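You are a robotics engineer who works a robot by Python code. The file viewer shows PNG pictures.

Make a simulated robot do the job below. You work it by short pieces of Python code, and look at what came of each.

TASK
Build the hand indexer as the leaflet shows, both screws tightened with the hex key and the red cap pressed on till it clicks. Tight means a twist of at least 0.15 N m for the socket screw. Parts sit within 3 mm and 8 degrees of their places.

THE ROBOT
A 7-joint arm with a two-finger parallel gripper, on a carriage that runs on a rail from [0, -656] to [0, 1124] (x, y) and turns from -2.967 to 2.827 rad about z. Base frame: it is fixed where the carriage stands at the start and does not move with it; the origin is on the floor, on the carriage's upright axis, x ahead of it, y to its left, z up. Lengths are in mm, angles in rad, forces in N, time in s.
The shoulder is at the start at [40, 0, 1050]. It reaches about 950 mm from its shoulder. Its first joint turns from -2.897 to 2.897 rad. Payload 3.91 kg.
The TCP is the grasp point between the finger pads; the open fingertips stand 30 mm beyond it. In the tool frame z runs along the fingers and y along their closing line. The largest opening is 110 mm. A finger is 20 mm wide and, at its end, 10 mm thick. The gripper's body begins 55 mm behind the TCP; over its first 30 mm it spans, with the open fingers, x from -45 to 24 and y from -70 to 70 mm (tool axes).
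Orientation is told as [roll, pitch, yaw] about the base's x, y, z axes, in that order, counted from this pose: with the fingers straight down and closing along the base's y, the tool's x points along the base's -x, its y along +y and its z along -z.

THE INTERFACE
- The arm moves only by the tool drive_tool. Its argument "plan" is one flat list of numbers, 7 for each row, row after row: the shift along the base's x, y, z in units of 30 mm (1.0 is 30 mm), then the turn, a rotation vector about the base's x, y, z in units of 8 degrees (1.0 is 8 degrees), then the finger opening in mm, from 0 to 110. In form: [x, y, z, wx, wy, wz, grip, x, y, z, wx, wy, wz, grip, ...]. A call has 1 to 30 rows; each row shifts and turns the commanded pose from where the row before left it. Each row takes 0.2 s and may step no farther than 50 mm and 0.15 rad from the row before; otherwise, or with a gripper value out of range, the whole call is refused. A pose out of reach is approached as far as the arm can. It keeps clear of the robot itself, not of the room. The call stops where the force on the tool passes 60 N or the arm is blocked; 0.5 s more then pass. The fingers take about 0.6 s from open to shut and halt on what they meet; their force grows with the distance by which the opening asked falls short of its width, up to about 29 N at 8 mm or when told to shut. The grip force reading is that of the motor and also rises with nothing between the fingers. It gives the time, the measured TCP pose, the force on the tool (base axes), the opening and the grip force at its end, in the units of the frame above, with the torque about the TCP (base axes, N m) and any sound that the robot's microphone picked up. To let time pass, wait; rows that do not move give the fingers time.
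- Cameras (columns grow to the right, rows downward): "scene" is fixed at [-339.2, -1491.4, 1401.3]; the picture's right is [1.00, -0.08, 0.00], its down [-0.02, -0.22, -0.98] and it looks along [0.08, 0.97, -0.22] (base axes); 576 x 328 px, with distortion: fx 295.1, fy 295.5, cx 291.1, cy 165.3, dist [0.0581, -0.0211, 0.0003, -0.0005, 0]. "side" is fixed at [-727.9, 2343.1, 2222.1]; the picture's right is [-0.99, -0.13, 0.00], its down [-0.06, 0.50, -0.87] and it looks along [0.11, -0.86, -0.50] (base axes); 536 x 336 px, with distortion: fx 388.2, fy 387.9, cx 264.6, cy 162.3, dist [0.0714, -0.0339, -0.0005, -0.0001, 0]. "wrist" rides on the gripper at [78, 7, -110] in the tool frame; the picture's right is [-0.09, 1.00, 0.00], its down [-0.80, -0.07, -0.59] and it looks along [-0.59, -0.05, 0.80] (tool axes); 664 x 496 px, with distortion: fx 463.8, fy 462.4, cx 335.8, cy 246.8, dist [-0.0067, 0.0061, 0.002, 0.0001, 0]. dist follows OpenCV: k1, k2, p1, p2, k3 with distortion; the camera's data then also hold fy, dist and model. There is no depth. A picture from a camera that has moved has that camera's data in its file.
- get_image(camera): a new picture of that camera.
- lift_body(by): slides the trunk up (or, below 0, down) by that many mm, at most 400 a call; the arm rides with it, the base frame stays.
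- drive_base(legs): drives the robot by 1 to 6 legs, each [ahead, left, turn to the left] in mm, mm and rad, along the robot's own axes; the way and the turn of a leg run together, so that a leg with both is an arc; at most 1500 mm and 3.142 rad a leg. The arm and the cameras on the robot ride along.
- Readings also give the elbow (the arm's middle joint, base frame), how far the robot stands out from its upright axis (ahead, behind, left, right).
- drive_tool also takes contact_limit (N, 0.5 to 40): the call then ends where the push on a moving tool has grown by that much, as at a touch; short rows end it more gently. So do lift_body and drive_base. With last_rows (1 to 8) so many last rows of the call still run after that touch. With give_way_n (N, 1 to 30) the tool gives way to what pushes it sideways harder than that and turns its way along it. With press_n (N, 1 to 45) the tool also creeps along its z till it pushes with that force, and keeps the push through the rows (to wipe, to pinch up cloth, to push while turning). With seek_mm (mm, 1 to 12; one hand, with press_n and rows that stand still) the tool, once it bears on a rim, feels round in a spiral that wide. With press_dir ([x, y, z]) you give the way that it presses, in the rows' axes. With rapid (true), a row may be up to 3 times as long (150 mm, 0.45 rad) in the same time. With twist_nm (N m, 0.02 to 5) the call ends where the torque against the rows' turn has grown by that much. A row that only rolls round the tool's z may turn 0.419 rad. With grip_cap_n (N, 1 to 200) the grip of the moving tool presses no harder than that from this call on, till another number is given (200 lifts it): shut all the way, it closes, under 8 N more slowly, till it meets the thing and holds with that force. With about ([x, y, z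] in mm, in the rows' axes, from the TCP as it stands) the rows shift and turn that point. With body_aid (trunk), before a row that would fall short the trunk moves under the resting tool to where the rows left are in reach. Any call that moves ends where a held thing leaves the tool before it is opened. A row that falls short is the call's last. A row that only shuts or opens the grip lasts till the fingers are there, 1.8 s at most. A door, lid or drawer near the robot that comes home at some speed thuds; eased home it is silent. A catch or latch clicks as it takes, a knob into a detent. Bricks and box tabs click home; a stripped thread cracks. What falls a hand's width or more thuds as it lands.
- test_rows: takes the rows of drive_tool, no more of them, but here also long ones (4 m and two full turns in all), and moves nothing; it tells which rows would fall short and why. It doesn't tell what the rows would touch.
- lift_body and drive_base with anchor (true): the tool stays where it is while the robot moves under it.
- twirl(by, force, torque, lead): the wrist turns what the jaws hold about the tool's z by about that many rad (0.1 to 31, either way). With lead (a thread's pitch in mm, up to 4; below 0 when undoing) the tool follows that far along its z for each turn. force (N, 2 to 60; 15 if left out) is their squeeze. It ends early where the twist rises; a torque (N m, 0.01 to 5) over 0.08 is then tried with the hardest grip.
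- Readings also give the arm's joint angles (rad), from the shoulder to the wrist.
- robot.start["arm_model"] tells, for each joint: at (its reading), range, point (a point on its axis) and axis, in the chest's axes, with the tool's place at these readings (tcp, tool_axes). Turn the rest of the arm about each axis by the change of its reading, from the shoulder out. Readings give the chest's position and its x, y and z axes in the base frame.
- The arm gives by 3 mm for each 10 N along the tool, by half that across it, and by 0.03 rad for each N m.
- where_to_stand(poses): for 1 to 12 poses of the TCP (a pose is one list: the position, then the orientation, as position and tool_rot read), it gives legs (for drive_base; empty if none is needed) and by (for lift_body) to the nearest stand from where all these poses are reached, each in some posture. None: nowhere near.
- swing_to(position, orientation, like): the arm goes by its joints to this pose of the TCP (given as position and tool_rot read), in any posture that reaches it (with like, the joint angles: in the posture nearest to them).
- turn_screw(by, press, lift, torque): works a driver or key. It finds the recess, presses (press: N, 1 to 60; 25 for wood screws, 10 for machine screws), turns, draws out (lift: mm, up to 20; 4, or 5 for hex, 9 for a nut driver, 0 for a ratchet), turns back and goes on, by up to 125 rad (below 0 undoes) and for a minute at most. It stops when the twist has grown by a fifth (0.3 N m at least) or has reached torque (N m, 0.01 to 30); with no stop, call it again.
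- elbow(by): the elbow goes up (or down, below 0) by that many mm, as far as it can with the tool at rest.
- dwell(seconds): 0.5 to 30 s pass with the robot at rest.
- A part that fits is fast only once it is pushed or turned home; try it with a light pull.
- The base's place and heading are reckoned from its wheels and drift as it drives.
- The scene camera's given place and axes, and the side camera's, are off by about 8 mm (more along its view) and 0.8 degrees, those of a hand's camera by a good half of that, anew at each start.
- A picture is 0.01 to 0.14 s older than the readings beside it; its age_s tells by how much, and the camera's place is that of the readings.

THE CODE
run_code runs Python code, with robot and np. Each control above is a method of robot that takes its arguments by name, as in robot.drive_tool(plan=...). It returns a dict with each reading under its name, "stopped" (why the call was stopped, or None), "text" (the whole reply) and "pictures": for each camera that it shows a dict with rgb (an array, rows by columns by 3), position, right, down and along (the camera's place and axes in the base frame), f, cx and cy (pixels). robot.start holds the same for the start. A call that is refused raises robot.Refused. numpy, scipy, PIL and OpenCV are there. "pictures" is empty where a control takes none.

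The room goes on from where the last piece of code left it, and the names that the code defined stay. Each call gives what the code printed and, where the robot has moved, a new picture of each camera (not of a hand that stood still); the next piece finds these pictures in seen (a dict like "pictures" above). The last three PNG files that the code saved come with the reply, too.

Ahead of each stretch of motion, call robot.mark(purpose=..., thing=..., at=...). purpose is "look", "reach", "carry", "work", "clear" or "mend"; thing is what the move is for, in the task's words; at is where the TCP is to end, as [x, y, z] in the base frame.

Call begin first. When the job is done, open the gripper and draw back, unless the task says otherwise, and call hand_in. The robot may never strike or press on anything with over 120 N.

Request:
begin()

```text
The code runs in /workdir/runs/start0.
time: 0.0
position: [501.3, -177.7, 1155.4]
tool_rot: [-0.002, 0.0, 0.0]
force: [0.2, 0.1, 0.3]
ft_torque: [-0.04, 0.02, 0.01]
finger_gap: 110.1
grasp_force: 0.0
joint angles: [0.195, 0.267, -0.215, 1.543, 0.058, 1.337, -0.417]
elbow: [171.6, -33.8, 1405.2]
trunk travel left (down, up): [-495.0, 95.0]
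robot x, y, heading: [-2.2, -2.6, -0.004]
stands out: [552.0, 209.0, 1334.0, 866.0]
chest position: [-0.4, -0.6, 1048.6]
chest axes: [[1.0, 0.0, 0.0], [0.0, 1.0, 0.0], [0.0, 0.0, 1.0]]
at 0 s; pictures: scene, wrist, side
```

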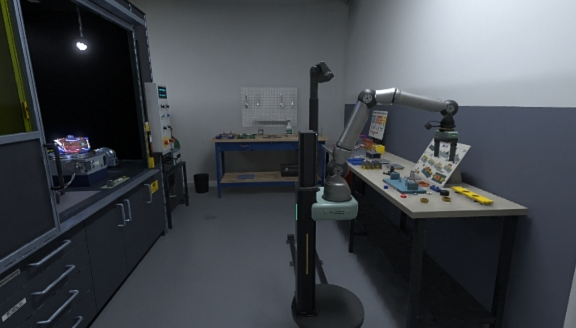

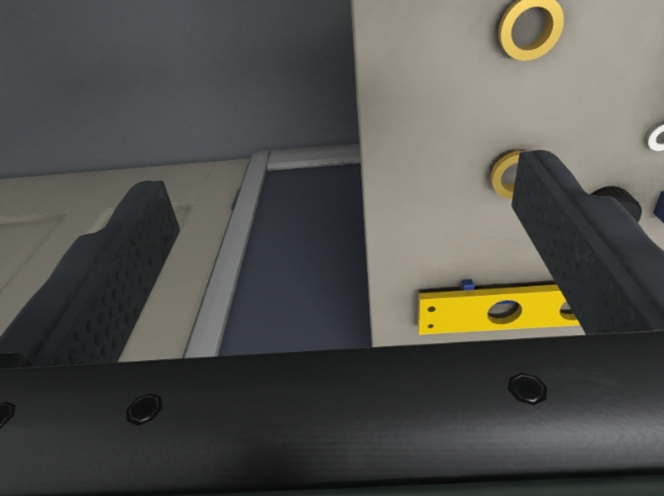

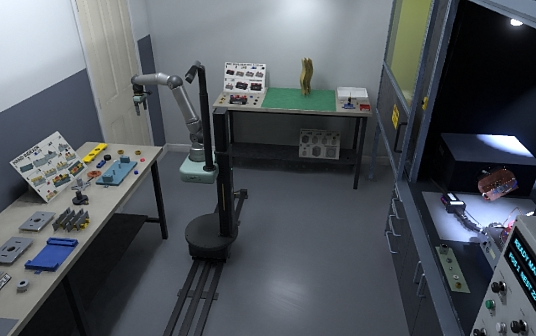

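```python
import numpy as np, cv2
from PIL import Image
st=robot.start
print(st.keys())
for k,v in st['pictures'].items():
    print(k,{a:(b if a!='rgb' else b.shape) for a,b in v.items()})
print(st['arm_model'])
def crop(p,box,s,name):
    im=Image.fromarray(p['rgb'] if isinstance(p,dict) else p).crop(box); im=im.resize((int(im.width*s),int(im.height*s)),Image.BICUBIC); im.save(name)
crop(st['pictures']['scene'],(340,110,540,240),6,'a.png')
crop(st['pictures']['side'],(0,110,180,300),6,'b.png')
```

```text
dict_keys(['stopped', 'text', 'time', 'position', 'tool_rot', 'force', 'ft_torque', 'finger_gap', 'grasp_force', 'joint angles', 'elbow', 'trunk travel left (down, up)', 'robot x, y, heading', 'stands out', 'chest position', 'chest axes', 'pictures', 'arm_model'])
scene {'position': array([ -339.2, -1491.4,  1401.3]), 'right': array([ 0.9967, -0.0806,  0.    ]), 'down': array([-0.0178, -0.2198, -0.9754]), 'along': array([ 0.0786,  0.9722, -0.2205]), 'f': 295.1, 'cx': 291.1, 'cy': 165.3, 'fy': 295.5, 'dist': array([ 0.0581, -0.0211,  0.0003, -0.0005,  0.    ]), 'model': 'radial', 'age_s': 0.086, 'rgb': (328, 576, 3)}
wrist {'position': array([ 423.1, -171.5, 1265.5]), 'right': array([ 0.0866,  0.9963, -0.001 ]), 'down': array([ 0.8018, -0.0691,  0.5936]), 'along': array([ 0.5913, -0.0522, -0.8048]), 'f': 463.8, 'cx': 335.8, 'cy': 246.8, 'fy': 462.4, 'dist': array([-0.0067,  0.0061,  0.002 ,  0.0001,  0.    ]), 'model': 'radial', 'age_s': 0.106, 'rgb': (496, 664, 3)}
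side {'position': array([-727.9, 2343.1, 2222.1]), 'right': array([-0.9917, -0.1284,  0.    ]), 'down': array([-0.0641,  0.4951, -0.8665]), 'along': array([ 0.1112, -0.8593, -0.4993]), 'f': 388.2, 'cx': 264.6, 'cy': 162.3, 'fy': 387.9, 'dist': array([ 0.0714, -0.0339, -0.0005, -0.0001,  0.    ]), 'model': 'radial', 'age_s': 0.105, 'rgb': (336, 536, 3)}
{'at': [0.19565, 0.26773, -0.2152, 1.54339, 0.05812, 1.3364, -0.41748], 'range': [[-2.86234, 2.86234], [-1.46608, 2.05949], [-2.56563, 2.56563], [0.03491, 2.56563], [-2.86234, 2.86234], [-2.00713, 2.00713], [-3.00197, 3.00197]], 'point': [[40.0, 0.0, -160.0], [40.0, 0.0, 0.0], [69.6, -5.9, 109.9], [172.0, -34.4, 356.7], [283.3, -81.3, 366.7], [501.1, -177.7, 309.9], [501.1, -177.7, 239.9]], 'axis': [[0.0, 0.0, -1.0], [0.1944, 0.9809, 0.0], [0.2595, -0.0514, 0.9644], [0.3919, 0.9183, -0.0565], [0.8894, -0.3939, -0.2319], [0.4049, 0.9144, -0.0001], [0.0003, -0.0002, -1.0]], 'slides': [False, False, False, False, False, False, False], 'tcp': [501.1, -177.8, 104.9], 'tool_axes': [[-1.0, -0.0006, -0.0003], [-0.0006, 1.0, -0.0002], [0.0003, -0.0002, -1.0]]}
at 0 s; pictures: a.png, b.png
```

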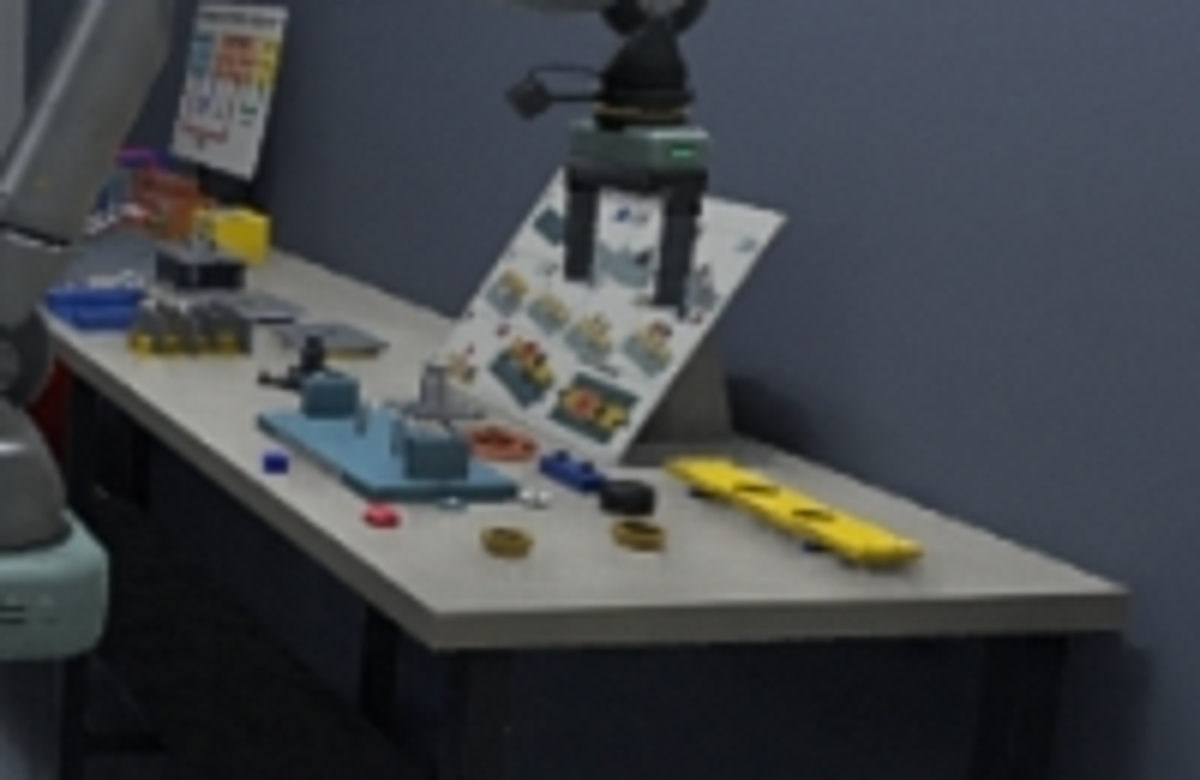

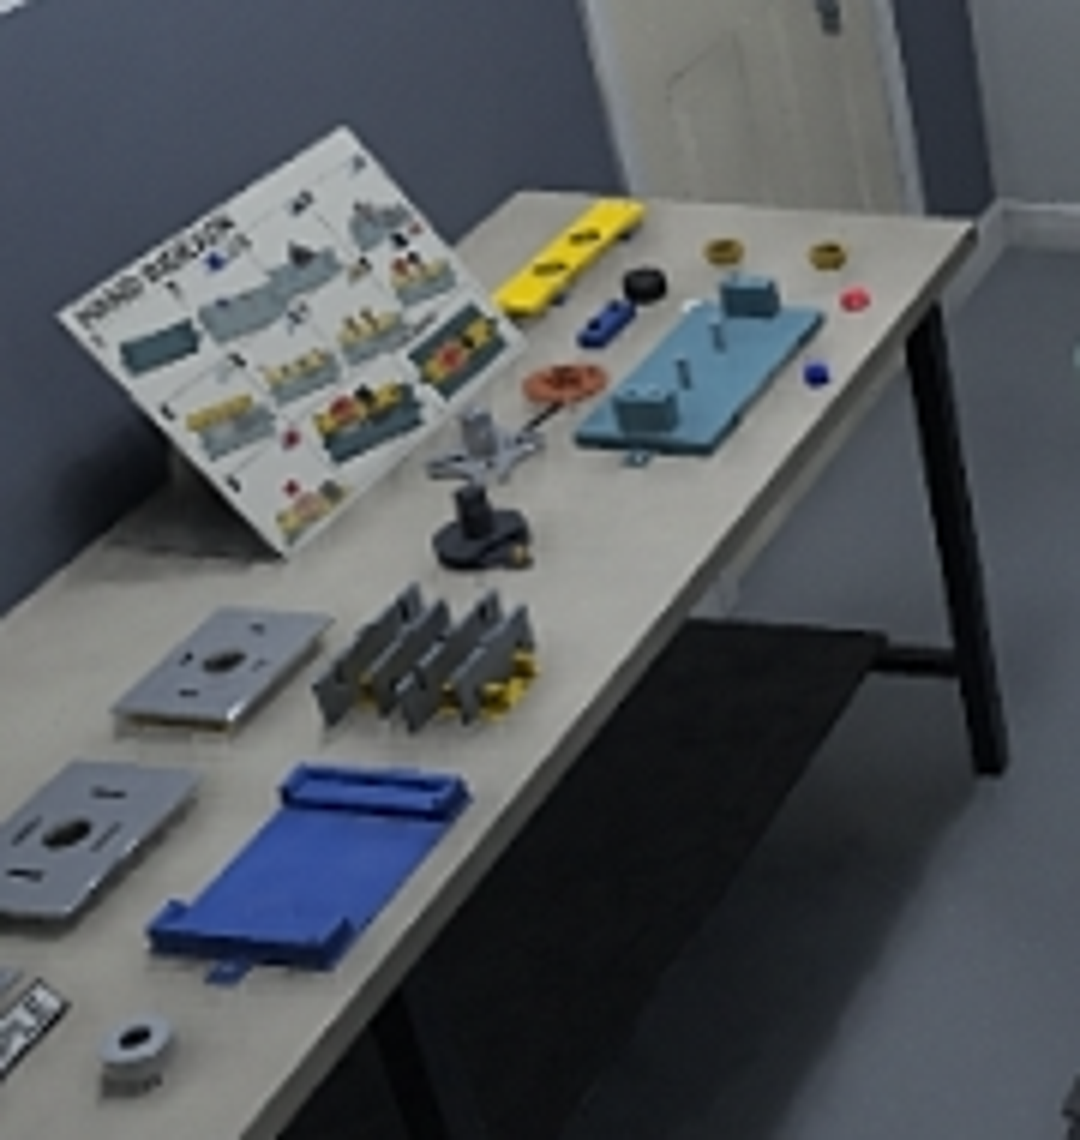

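```python
from scipy.spatial.transform import Rotation as Rot
def K(p): return np.array([[p['f'],0,p['cx']],[0,p['fy'],p['cy']],[0,0,1.]])
def RC(p): return np.array([p['right'],p['down'],p['along']])
def ray(p,uv):
    x=cv2.undistortPoints(np.array([[uv]],float),K(p),np.array(p['dist']))[0,0]
    d=RC(p).T@np.array([x[0],x[1],1.]); return np.array(p['position']),d/np.linalg.norm(d)
def onz(p,uv,z):
    o,d=ray(p,uv); return o+d*(z-o[2])/d[2]
def proj(p,X):
    X=np.atleast_2d(np.array(X,float)); c=(X-p['position'])@RC(p).T
    return cv2.projectPoints(c,np.zeros(3),np.zeros(3),K(p),np.array(p['dist']))[0][:,0]
def tri(*obs):
    A=np.zeros((3,3));b=np.zeros(3);rs=[]
    for p,uv in obs:
        o,d=ray(p,uv);M=np.eye(3)-np.outer(d,d);A+=M;b+=M@o;rs.append((o,M))
    X=np.linalg.solve(A,b)
    return X,[round(float(np.linalg.norm(M@(X-o))),1) for o,M in rs]
np.set_printoptions(precision=3,suppress=True)
S0=st['pictures']['scene'];D0=st['pictures']['side'];W0=st['pictures']['wrist']
a=lambda u,v:(S0,(340+u/6-.5,110+v/6-.5)); b=lambda u,v:(D0,(u/6-.5,110+v/6-.5))
for n,p,q in [('leafTR',(787,215),(343,126)),('leafBR',(618,462),(530,345)),('leafTL',(562,170),(57,316)),('red',(381,515),(854,299)),('blue',(275,461),(816,374)),('ring1',(506,540),(828,254)),('ring2',(639,532),(724,250)),('black',(627,495),(645,285)),('corner',(435,613),(978,220)),('corner2',(1128,592),(520,192)),('orange',(500,440),(565,383)),('star',(434,368),(476,415)),('drv',(313,340),(471,490))]:
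    print(n,*tri(a(*p),b(*q)))
print(tri((W0,(532,27)),a(506,536),b(828,250)))
```

```text
leafTR [ 898.015  222.862 1121.598] [5.2, 5.2]
leafBR [752.459 223.236 861.471] [2.8, 2.8]
leafTL [ 907.465  643.114 1118.498] [11.5, 11.5]
red [434.71   76.896 861.029] [4.8, 4.8]
blue [403.207 251.435 864.123] [6.9, 6.9]
ring1 [505.688 -16.293 866.612] [4.1, 4.1]
ring2 [632.755  -8.242 868.008] [3.2, 3.2]
black [681.631  90.98  870.403] [3.6, 3.6]
corner [ 372.234 -153.376  853.04 ] [2.2, 2.2]
corner2 [ 969.315 -146.322  854.953] [2.4, 2.4]
orange [668.549 301.405 864.811] [3.4, 3.4]
star [668.869 451.279 912.614] [8.8, 8.8]
drv [588.301 592.841 918.203] [13.1, 13.1]
(array([507.723, -21.78 , 870.26 ]), [5.3, 7.6, 3.1])
at 0 s; pictures: none, as the robot has not moved
```

```python
for uv in [(505,310),(420,293),(420,334),(575,308)]: print(onz(W0,uv,875))
for n,p,q in [('yh1',(757,489),(550,268)),('yh2',(813,515),(587,236)),('blue',(570,468),(607,320)),('post1',(435,435),(750,283)),('post2',(330,378),(645,393))]:
    print(n,*tri(a(*p),b(*q)))
print(robot.where_to_stand(poses=[[790,50,890,0,0,0],[588,592,890,0,0,0],[403,251,890,0,0,0],[505,-20,890,0,0,0]])['text'])
print(robot.where_to_stand(poses=[[680,90,890,0,0,0],[588,592,890,0,0,0],[403,251,890,0,0,0],[505,-20,890,0,0,0],[668,451,890,0,0,0],[632,-10,890,0,0,0]])['text'])
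```

```text
[817.957  -8.701 875.   ]
[ 782.87 -107.75  875.  ]
[ 850.159 -106.385  875.   ]
[821.504  71.756 875.   ]
yh1 [801.776  79.555 877.913] [3.9, 3.9]
yh2 [798.843  -1.35  878.68 ] [3.6, 3.6]
blue [678.93  181.254 872.219] [6.5, 6.5]
post1 [517.788 150.097 917.306] [4.1, 4.1]
post2 [518.627 392.135 916.643] [6.8, 6.8]
legs: None
by: None
legs: [[0.0, 224.9, 0.0]]
by: 0.0
at 0 s; pictures: scene, wrist, side
```

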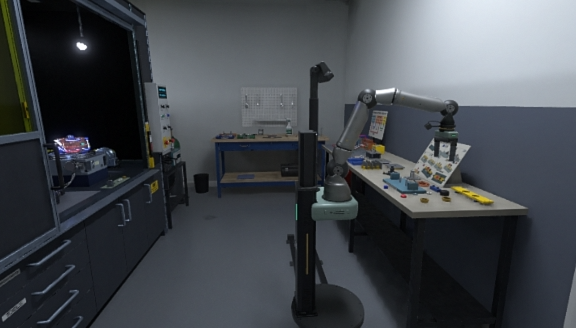

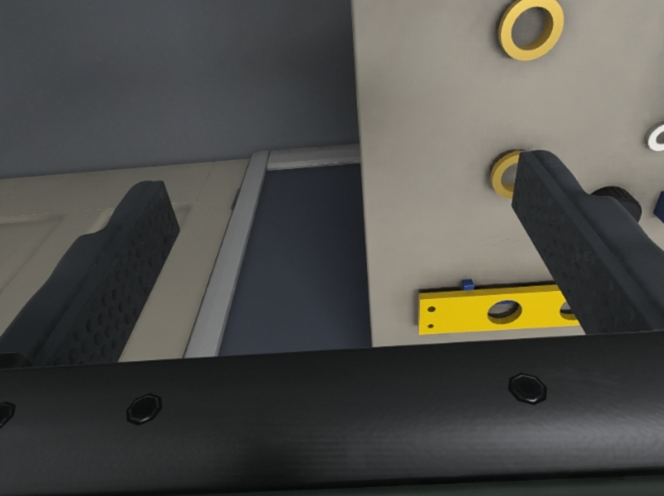

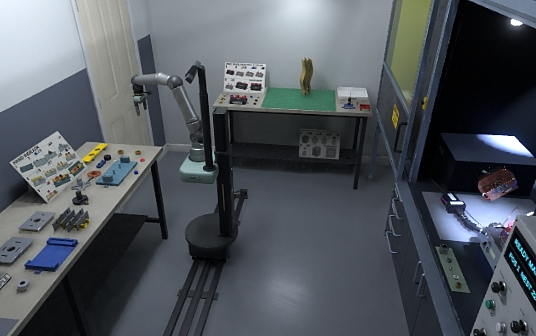

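```python
for P in ([805,40,890,0,0,1.57],[805,40,890,0,0,0],[790,40,890,0,0,1.57],[775,40,890,0,0,1.57],[805,40,890,0,-0.2,0]):
    print(P,robot.where_to_stand(poses=[P])['text'].replace('\n',' '))
R0=np.diag([-1.,1,-1])
def RM(rpy): return Rot.from_euler('xyz',rpy).as_matrix()@R0
def RPY(R): return Rot.from_matrix(R@R0).as_euler('xyz')
last=dict(st); PICS={}
def upd(r,show=True):
    global last
    last=r
    if show: print('t',r['time'],'p',r['position'],'rot',r['tool_rot'],'F',r['force'],'T',r['ft_torque'],'gap',r['finger_gap'],'gf',r['grasp_force'],'stop',r['stopped'],{k:v for k,v in r.items() if k not in st and k!='pictures'})
    return r
def snap(name):
    p=robot.get_image(camera='wrist')['pictures']['wrist']; p['tcp']=np.array(last['position']);p['rot']=np.array(last['tool_rot']);PICS[name]=p; return p
PICS['w0']=W0
robot.mark(purpose='look',thing='parts and leaflet',at=[501,72,1155])
r=upd(robot.drive_base(legs=[[0,250,0]]));print(r['text'])
p=snap('w1');crop(p,(0,0,664,496),2,'a.png')
```

```text
[805, 40, 890, 0, 0, 1.57] legs: None by: None
[805, 40, 890, 0, 0, 0] legs: None by: None
[790, 40, 890, 0, 0, 1.57] legs: None by: None
[775, 40, 890, 0, 0, 1.57] legs: None by: None
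[805, 40, 890, 0, -0.2, 0] legs: None by: None
t 2.0 p [501.3, 75.5, 1153.9] rot [-0.002, 0.0, 0.002] F [-0.4, 1.2, -0.6] T [-0.04, 0.03, 0.01] gap 110.1 gf 0.0 stop None {}
time: 2.0
position: [501.3, 75.5, 1153.9]
tool_rot: [-0.002, 0.0, 0.002]
force: [-0.4, 1.2, -0.6]
ft_torque: [-0.04, 0.03, 0.01]
finger_gap: 110.1
grasp_force: 0.0
joint angles: [0.195, 0.267, -0.215, 1.543, 0.058, 1.337, -0.417]
elbow: [174.9, 218.3, 1407.5]
trunk travel left (down, up): [-495.0, 95.0]
robot x, y, heading: [-1.8, 252.4, 0.002]
stands out: [552.0, 209.0, 1082.0, 1118.0]
chest position: [1.0, 253.4, 1049.7]
chest axes: [[1.0, 0.0011, 0.0], [-0.0011, 1.0, -0.0001], [0.0, 0.0001, 1.0]]
at 2 s; pictures: scene, wrist, side, a.png
```

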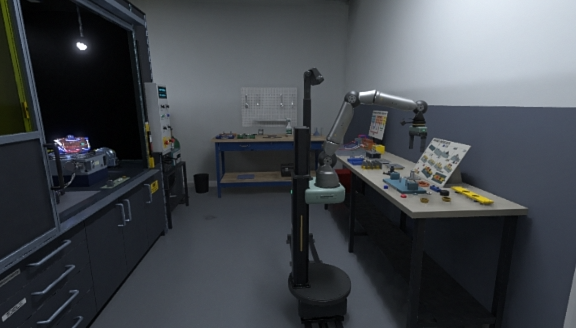

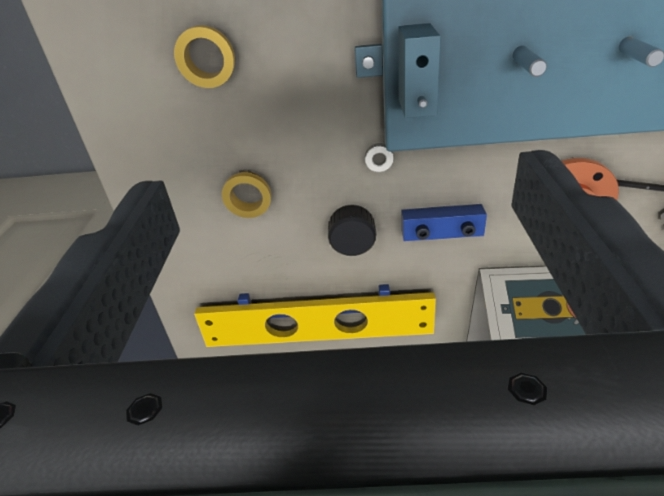

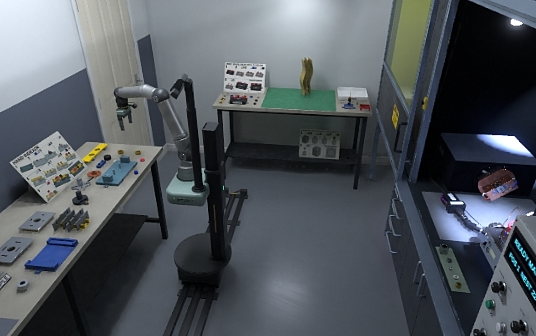

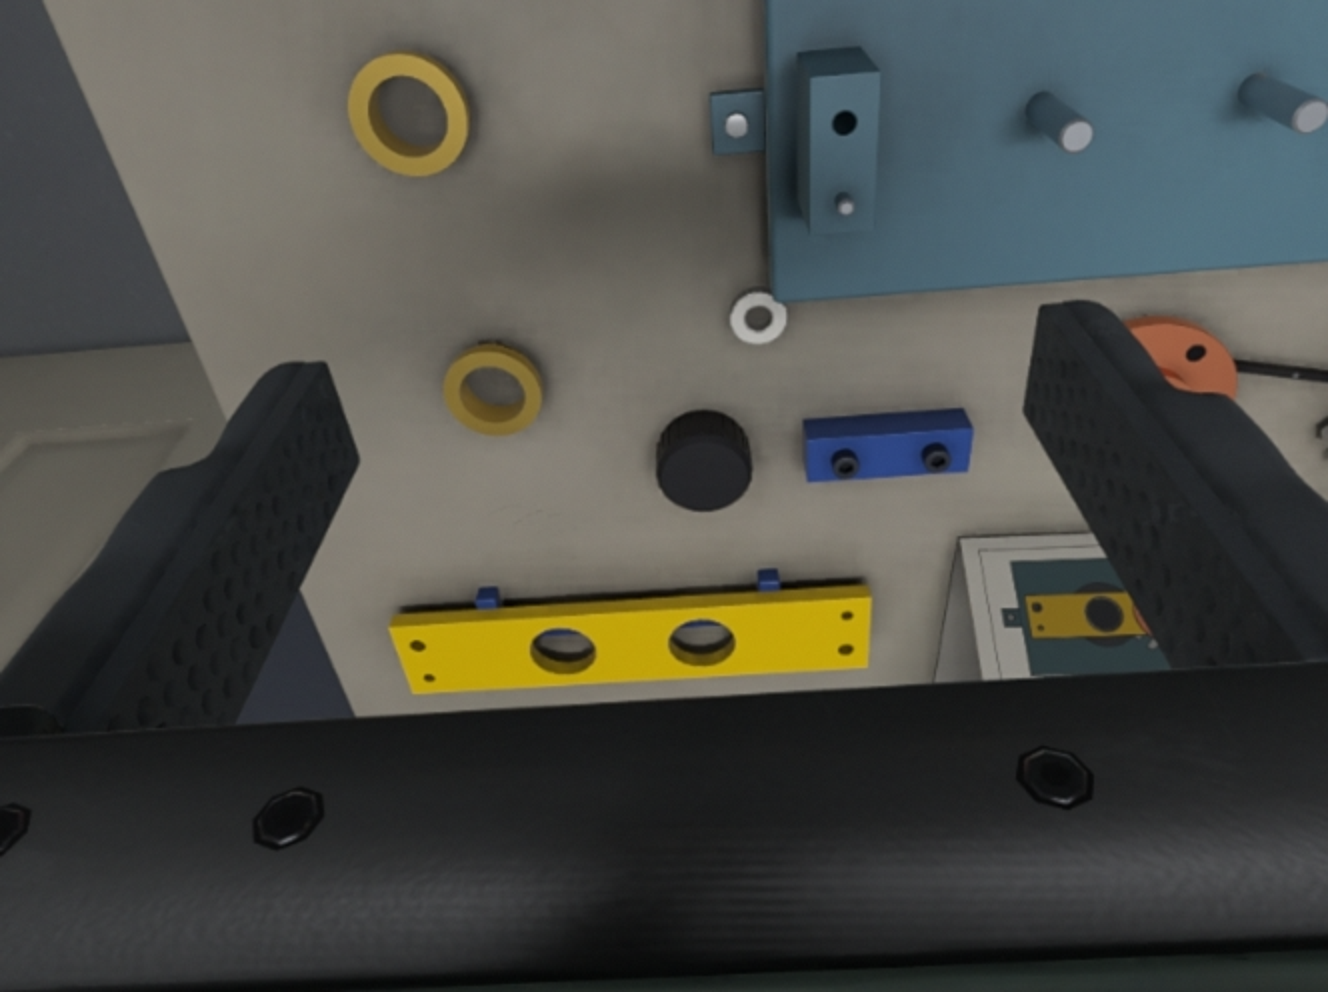

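```python
from scipy.spatial.transform import Slerp
CMD={'p':np.array(last['position'],float),'R':RM([0,0,0.001]),'g':110.}
def sync():
    CMD['p']=np.array(last['position'],float);CMD['R']=RM(last['tool_rot'])
def path_rows(pts,R=None,g=None,vmax=42,wmax=0.135,rspan=(0,1),gspan=(0,1),rad=40,ease=True):
    P=[CMD['p']]+[np.array(q,float) for q in pts]
    D=[P[0]]
    for i in range(1,len(P)-1):
        u=P[i-1]-P[i];v=P[i+1]-P[i];lu=np.linalg.norm(u);lv=np.linalg.norm(v)
        rr=rad[i-1] if hasattr(rad,'__len__') else rad
        A=P[i]+u/lu*min(rr,lu*.5);B=P[i]+v/lv*min(rr,lv*.5)
        for t in np.linspace(0,1,15): D.append((1-t)**2*A+2*t*(1-t)*P[i]+t*t*B)
    D.append(P[-1]);D=np.array(D)
    s=np.r_[0,np.cumsum(np.linalg.norm(np.diff(D,axis=0),axis=1)+1e-9)];L=s[-1]
    Ra=CMD['R'];Rb=Ra if R is None else R
    rv=Rot.from_matrix(Rb@Ra.T).as_rotvec()
    ga=CMD['g'];gb=ga if g is None else g
    for n in range(1,200):
        w=np.ones(n)
        if ease and n>=3:
            w[0]=w[-1]=.5
            if n>=6: w[0]=.4;w[1]=.8;w[-1]=.3;w[-2]=.7
        f=np.r_[0,np.cumsum(w)/w.sum()]
        fr=np.clip((f-rspan[0])/(rspan[1]-rspan[0]),0,1)
        if np.diff(f).max()*L<=vmax and np.diff(fr).max()*np.linalg.norm(rv)<=wmax: break
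    Q=np.array([np.interp(f*L,s,D[:,k]) for k in range(3)]).T
    fg=np.clip((f-gspan[0])/(gspan[1]-gspan[0]),0,1)
    rows=[]
    for i in range(n):
        gg=gb if f[i+1]>gspan[0] else ga
        rows.append(list((Q[i+1]-Q[i])/30)+list(rv*(fr[i+1]-fr[i])/np.radians(8))+[gg])
    return rows,P[-1],Rb,gb
def flat(rows): return [float(x) for r in rows for x in r]
def go(pts,R=None,g=None,hold=0,kw={},show=True,**k):
    if not hasattr(pts[0],'__len__'): pts=[pts]
    rows,p,Rb,gb=path_rows(pts,R,g,**k)
    rows+=[[0]*6+[gb]]*hold
    for i in range(0,len(rows),30):
        r=upd(robot.drive_tool(plan=flat(rows[i:i+30]),**kw),show)
        if r['stopped']:
            sync();CMD['g']=gb;return r
    CMD.update(p=p,R=Rb,g=gb);return r
def test(pts,R=None,**k):
    if not hasattr(pts[0],'__len__'): pts=[pts]
    rows,*_=path_rows(pts,R,**k);print(len(rows),robot.test_rows(plan=flat(rows[:30]))['text'])
robot.mark(purpose='look',thing='leaflet and parts',at=[510,430,1120])
go([510,430,1120],RM([0,0,0]))
p=snap('w2');crop(p,(0,0,664,496),2,'a.png')
```

```text
t 5.1 p [508.5, 429.7, 1120.2] rot [-0.002, 0.0, 0.002] F [0.1, -0.9, -0.1] T [-0.02, -0.02, 0.03] gap 110.1 gf 0.0 stop None {"joints allow a turn about the tool's z of": [2.793, -3.491]}
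at 5 s; pictures: scene, wrist, side, a.png
```

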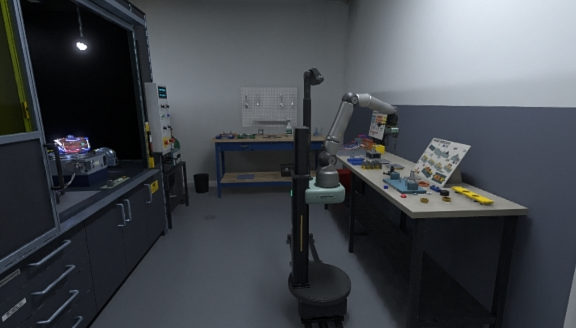

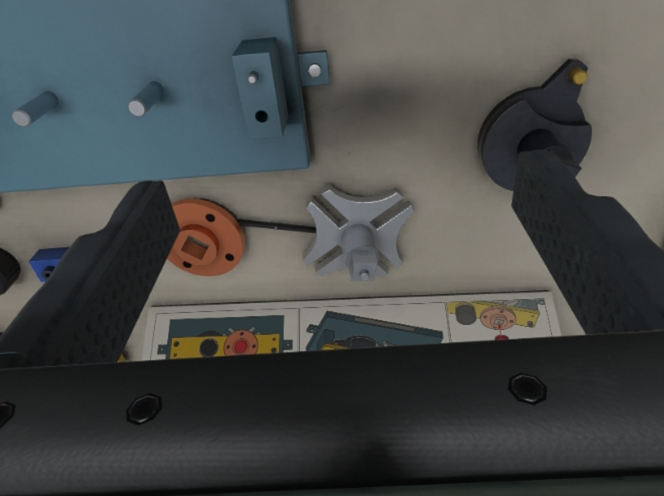

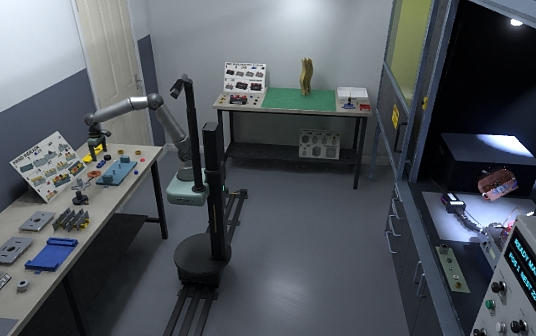

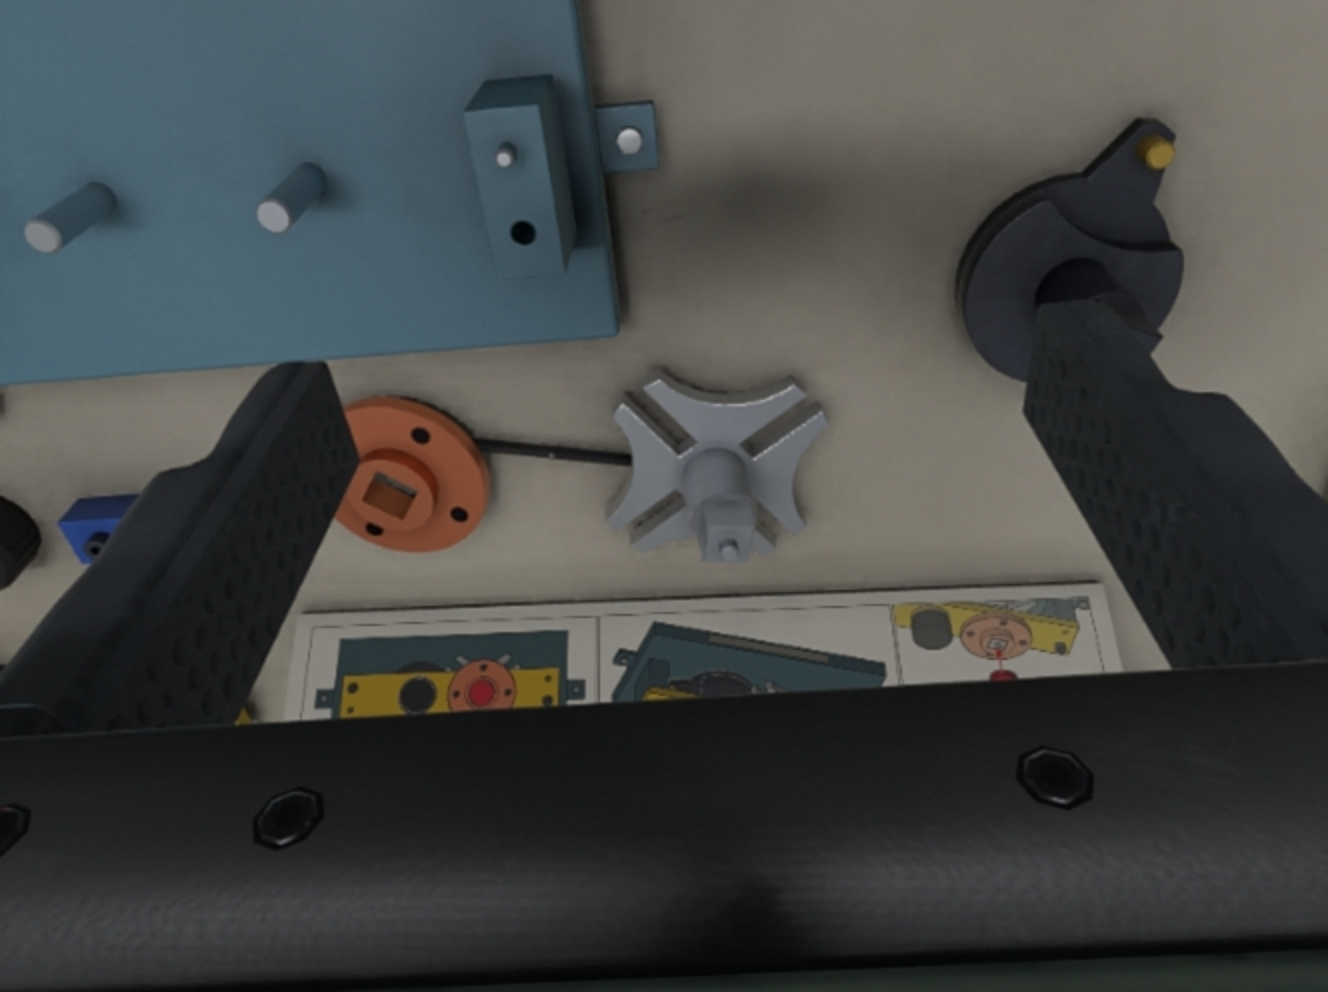

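```python
CAMT=np.array([78,7,-110.])
def tcp_for_cam(c,R): return np.array(c)-R@CAMT
def save180(p,name,s=2):
    im=Image.fromarray(p['rgb'][::-1,::-1]);im.resize((int(664*s),int(496*s)),Image.LANCZOS).save(name)
R=RM([0,-0.58,0]);t=tcp_for_cam([530,450,1160],R);print(t)
robot.mark(purpose='look',thing='leaflet',at=list(t))
go(t,R,vmax=30)
p=snap('l1');save180(p,'a.png')
```

```text
[ 655.527  443.    1110.735]
t 7.0 p [655.8, 443.0, 1109.2] rot [-0.005, -0.58, 0.002] F [0.3, 0.3, -0.4] T [-0.01, 0.01, -0.02] gap 110.1 gf 0.0 stop None {"joints allow a turn about the tool's z of": [3.316, -4.014]}
at 7 s; pictures: scene, wrist, side, a.png
```

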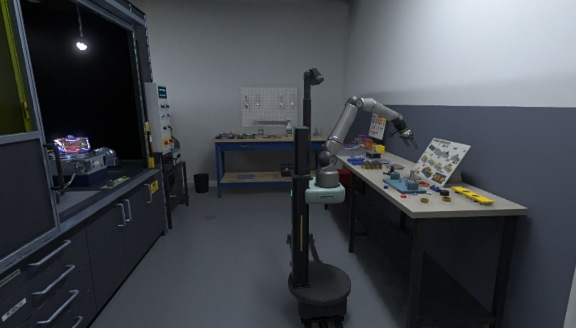

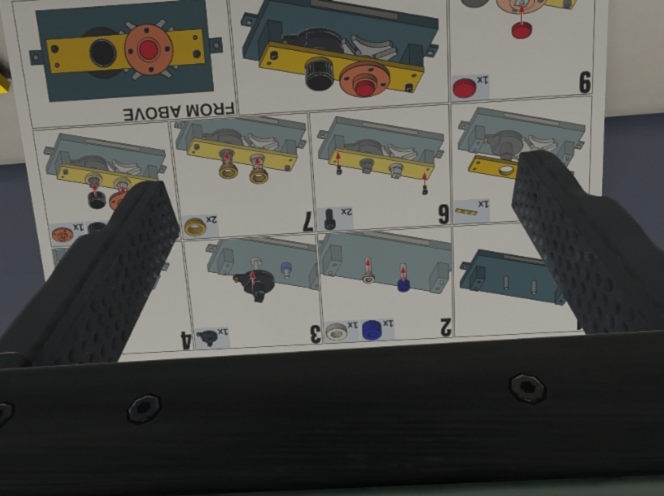

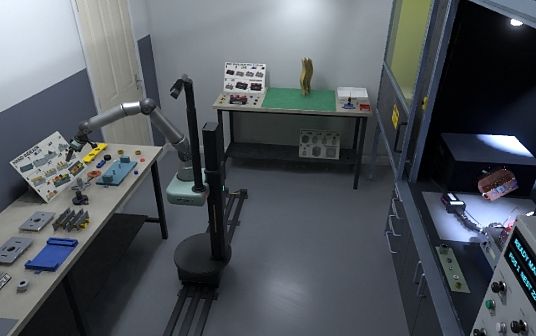

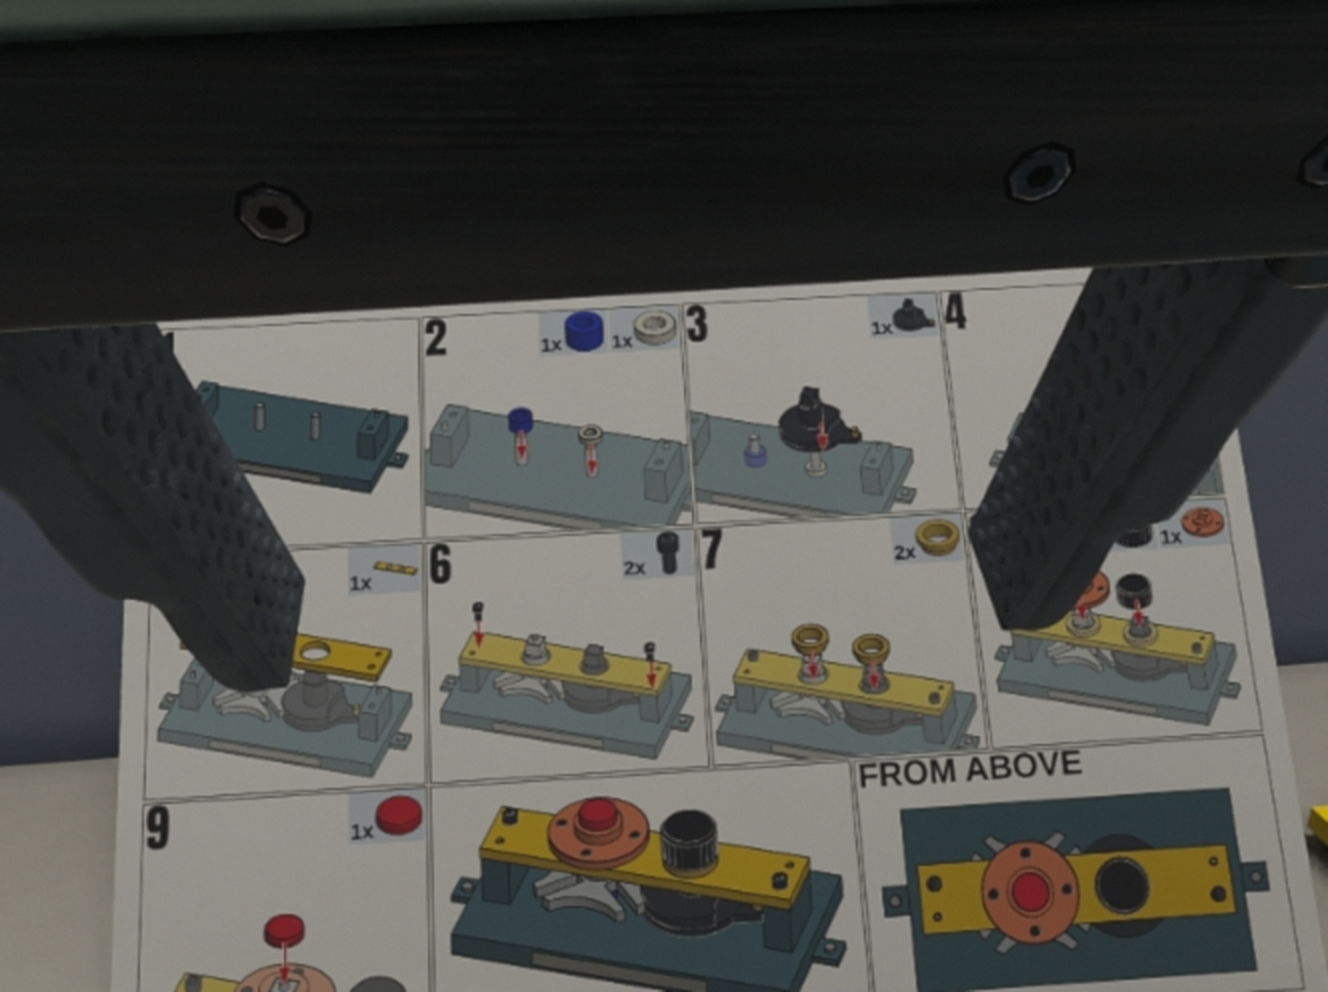

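```python
R=RM([0,-0.88,0]);t=tcp_for_cam([545,425,1160],R);print(t)
robot.mark(purpose='look',thing='leaflet',at=list(t))
go(t,R,vmax=30)
p=snap('l2');save180(p,'a.png')
crop(PICS['l1']['rgb'][::-1,::-1],(200,370,664,496),3,'b.png')
```

```text
[ 679.479  418.    1150.031]
t 8.1 p [678.4, 417.8, 1148.6] rot [-0.003, -0.88, 0.005] F [0.3, 0.1, -0.1] T [0.01, 0.01, -0.01] gap 110.1 gf 0.1 stop None {"joints allow a turn about the tool's z of": [3.491, -4.189]}
at 8 s; pictures: scene, wrist, side, a.png, b.png
```

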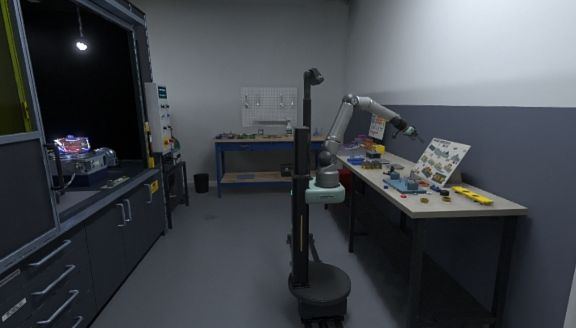

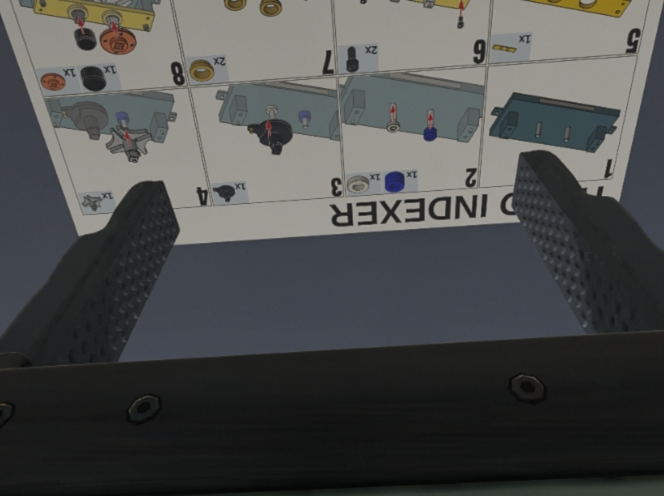

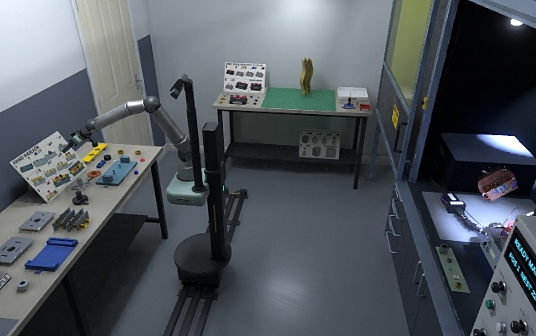

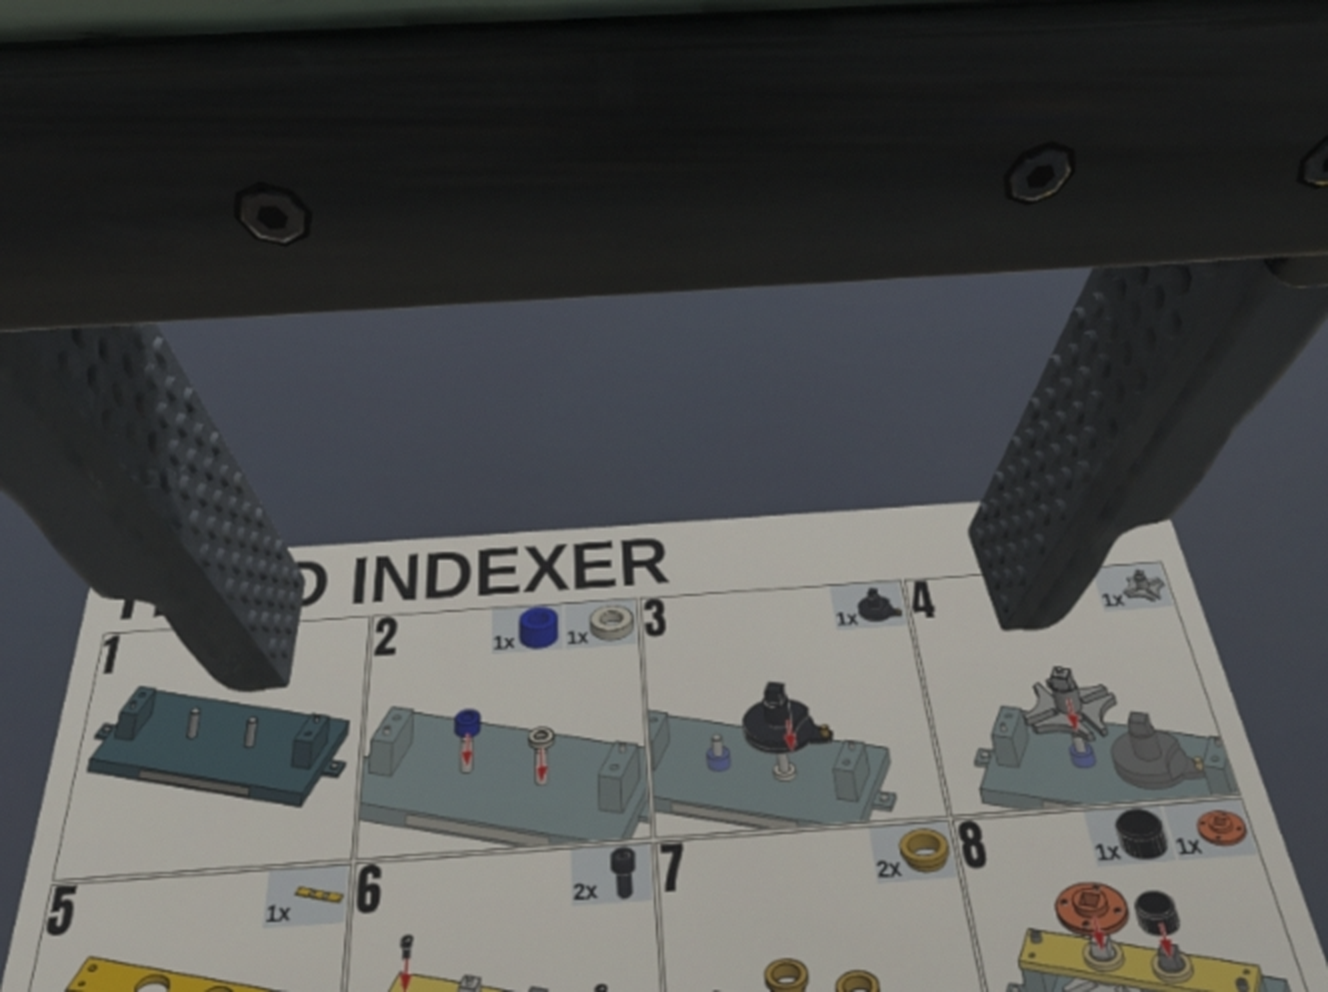

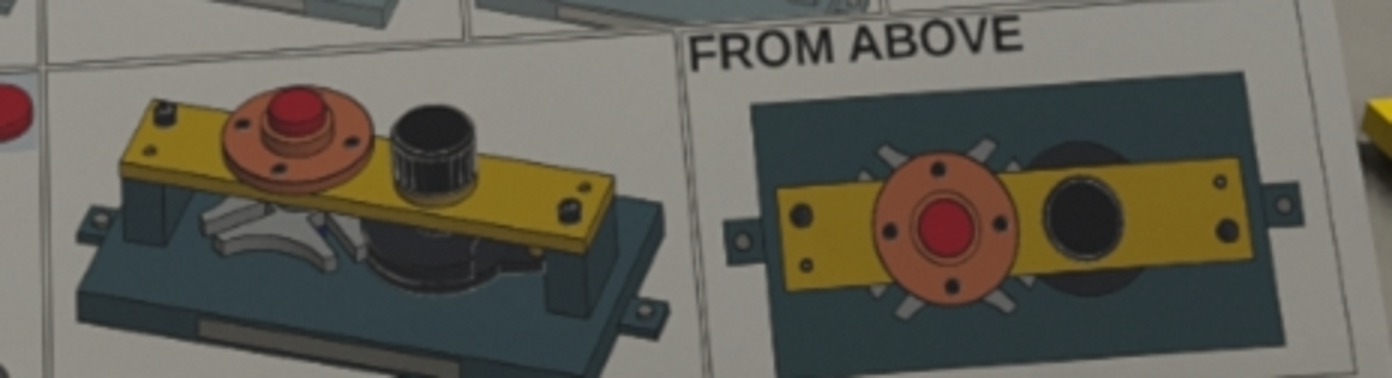

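```python
def avg(cam,n=6):
    ps=[robot.get_image(camera=cam)['pictures'][cam] for i in range(n)]
    p=dict(ps[0]);p['rgb']=np.mean([q['rgb'] for q in ps],0).round().astype(np.uint8);return p
def gam(p,g=0.6):
    im=p['rgb'] if isinstance(p,dict) else p
    return (255*(im/255.)**g).astype(np.uint8)
crop(gam(PICS['w2']),(150,160,430,300),5,'a.png')
S1=avg('scene');D1=avg('side')
crop(gam(S1),(370,150,510,220),10,'b.png')
crop(gam(D1),(55,130,170,220),11,'c.png')
```

```text
at 8 s; pictures: a.png, b.png, c.png
```

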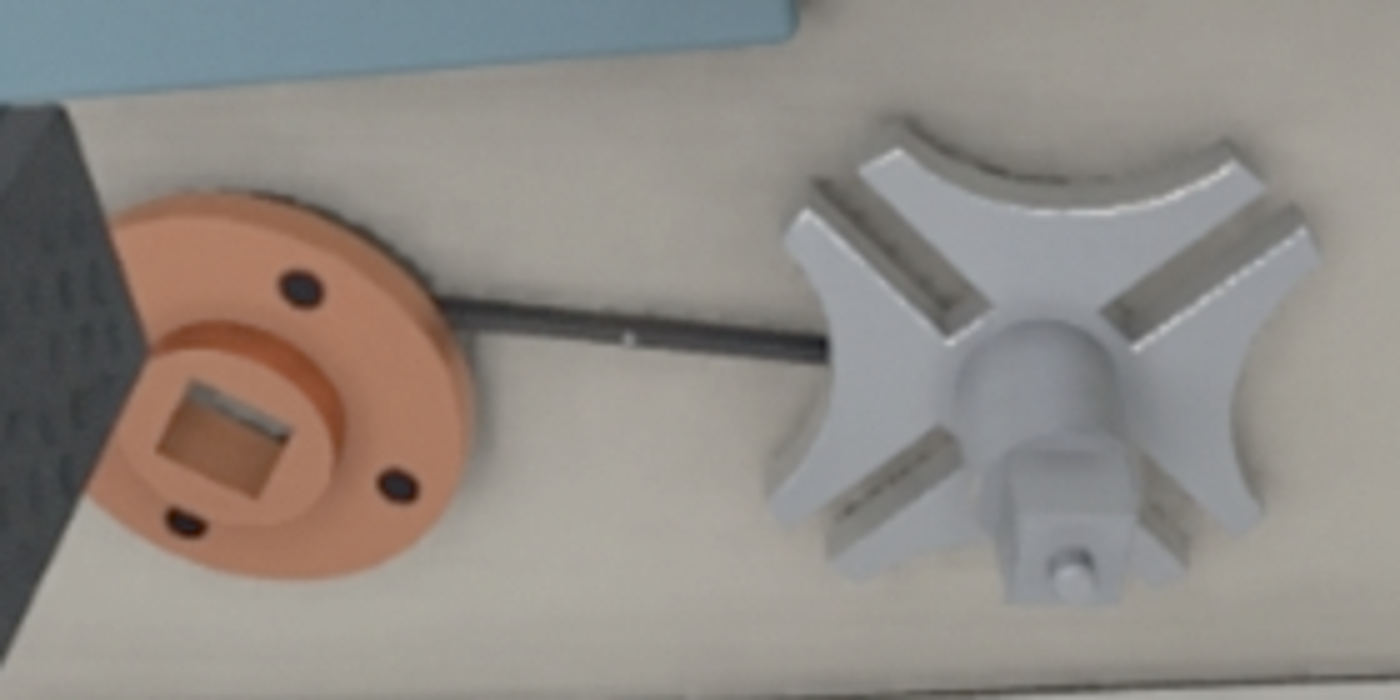

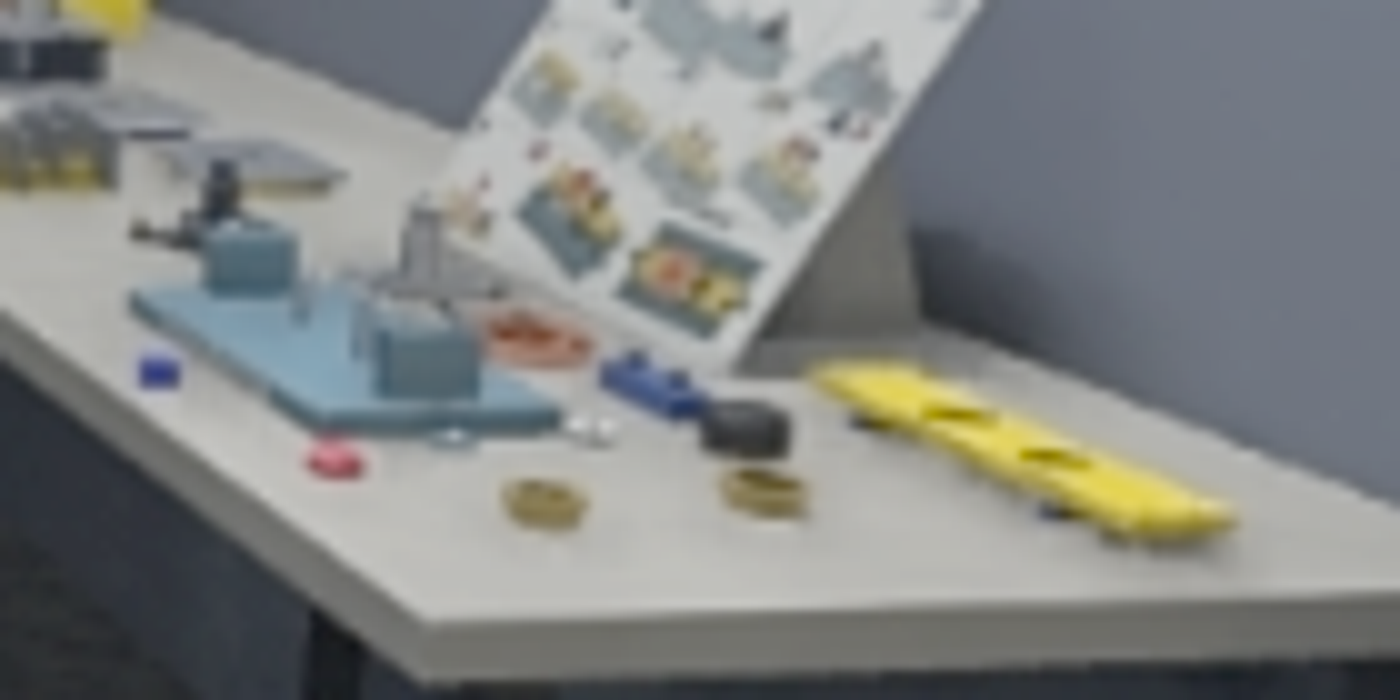

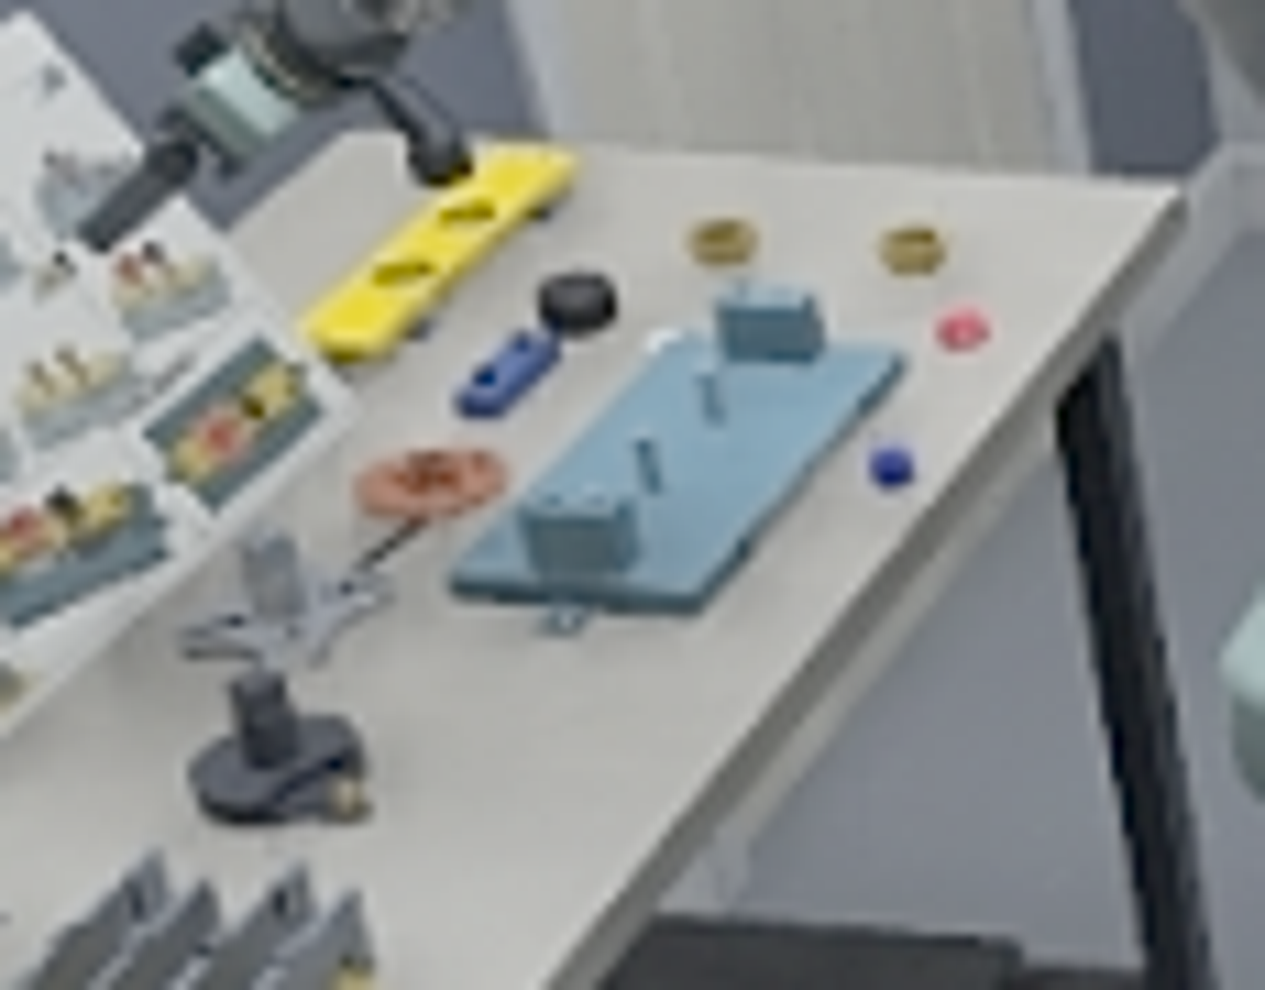

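```python
def snap(name,n=4):
    p=avg('wrist',n); p['tcp']=np.array(last['position']);p['rot']=np.array(last['tool_rot']);p['cmdp']=CMD['p'].copy();p['cmdR']=CMD['R'].copy();p['q']=np.array(last['joint angles']);p['gap']=last['finger_gap'];PICS[name]=p; return p
def show(p,name='a.png',box=(0,0,664,370),s=2,g=0.7): crop(gam(p,g),box,s,name)
robot.mark(purpose='reach',thing='blue spacer',at=[403,251,890])
go([640,385,1030],RM([0,0,0]))
p=snap('w3');show(p)
```

```text
t 10.4 p [640.8, 383.5, 1030.7] rot [-0.001, 0.0, 0.0] F [0.1, -0.4, 0.7] T [0.02, -0.04, -0.01] gap 110.1 gf 0.1 stop None {"joints allow a turn about the tool's z of": [3.142, -3.665]}
at 10 s; pictures: scene, wrist, side, a.png
```

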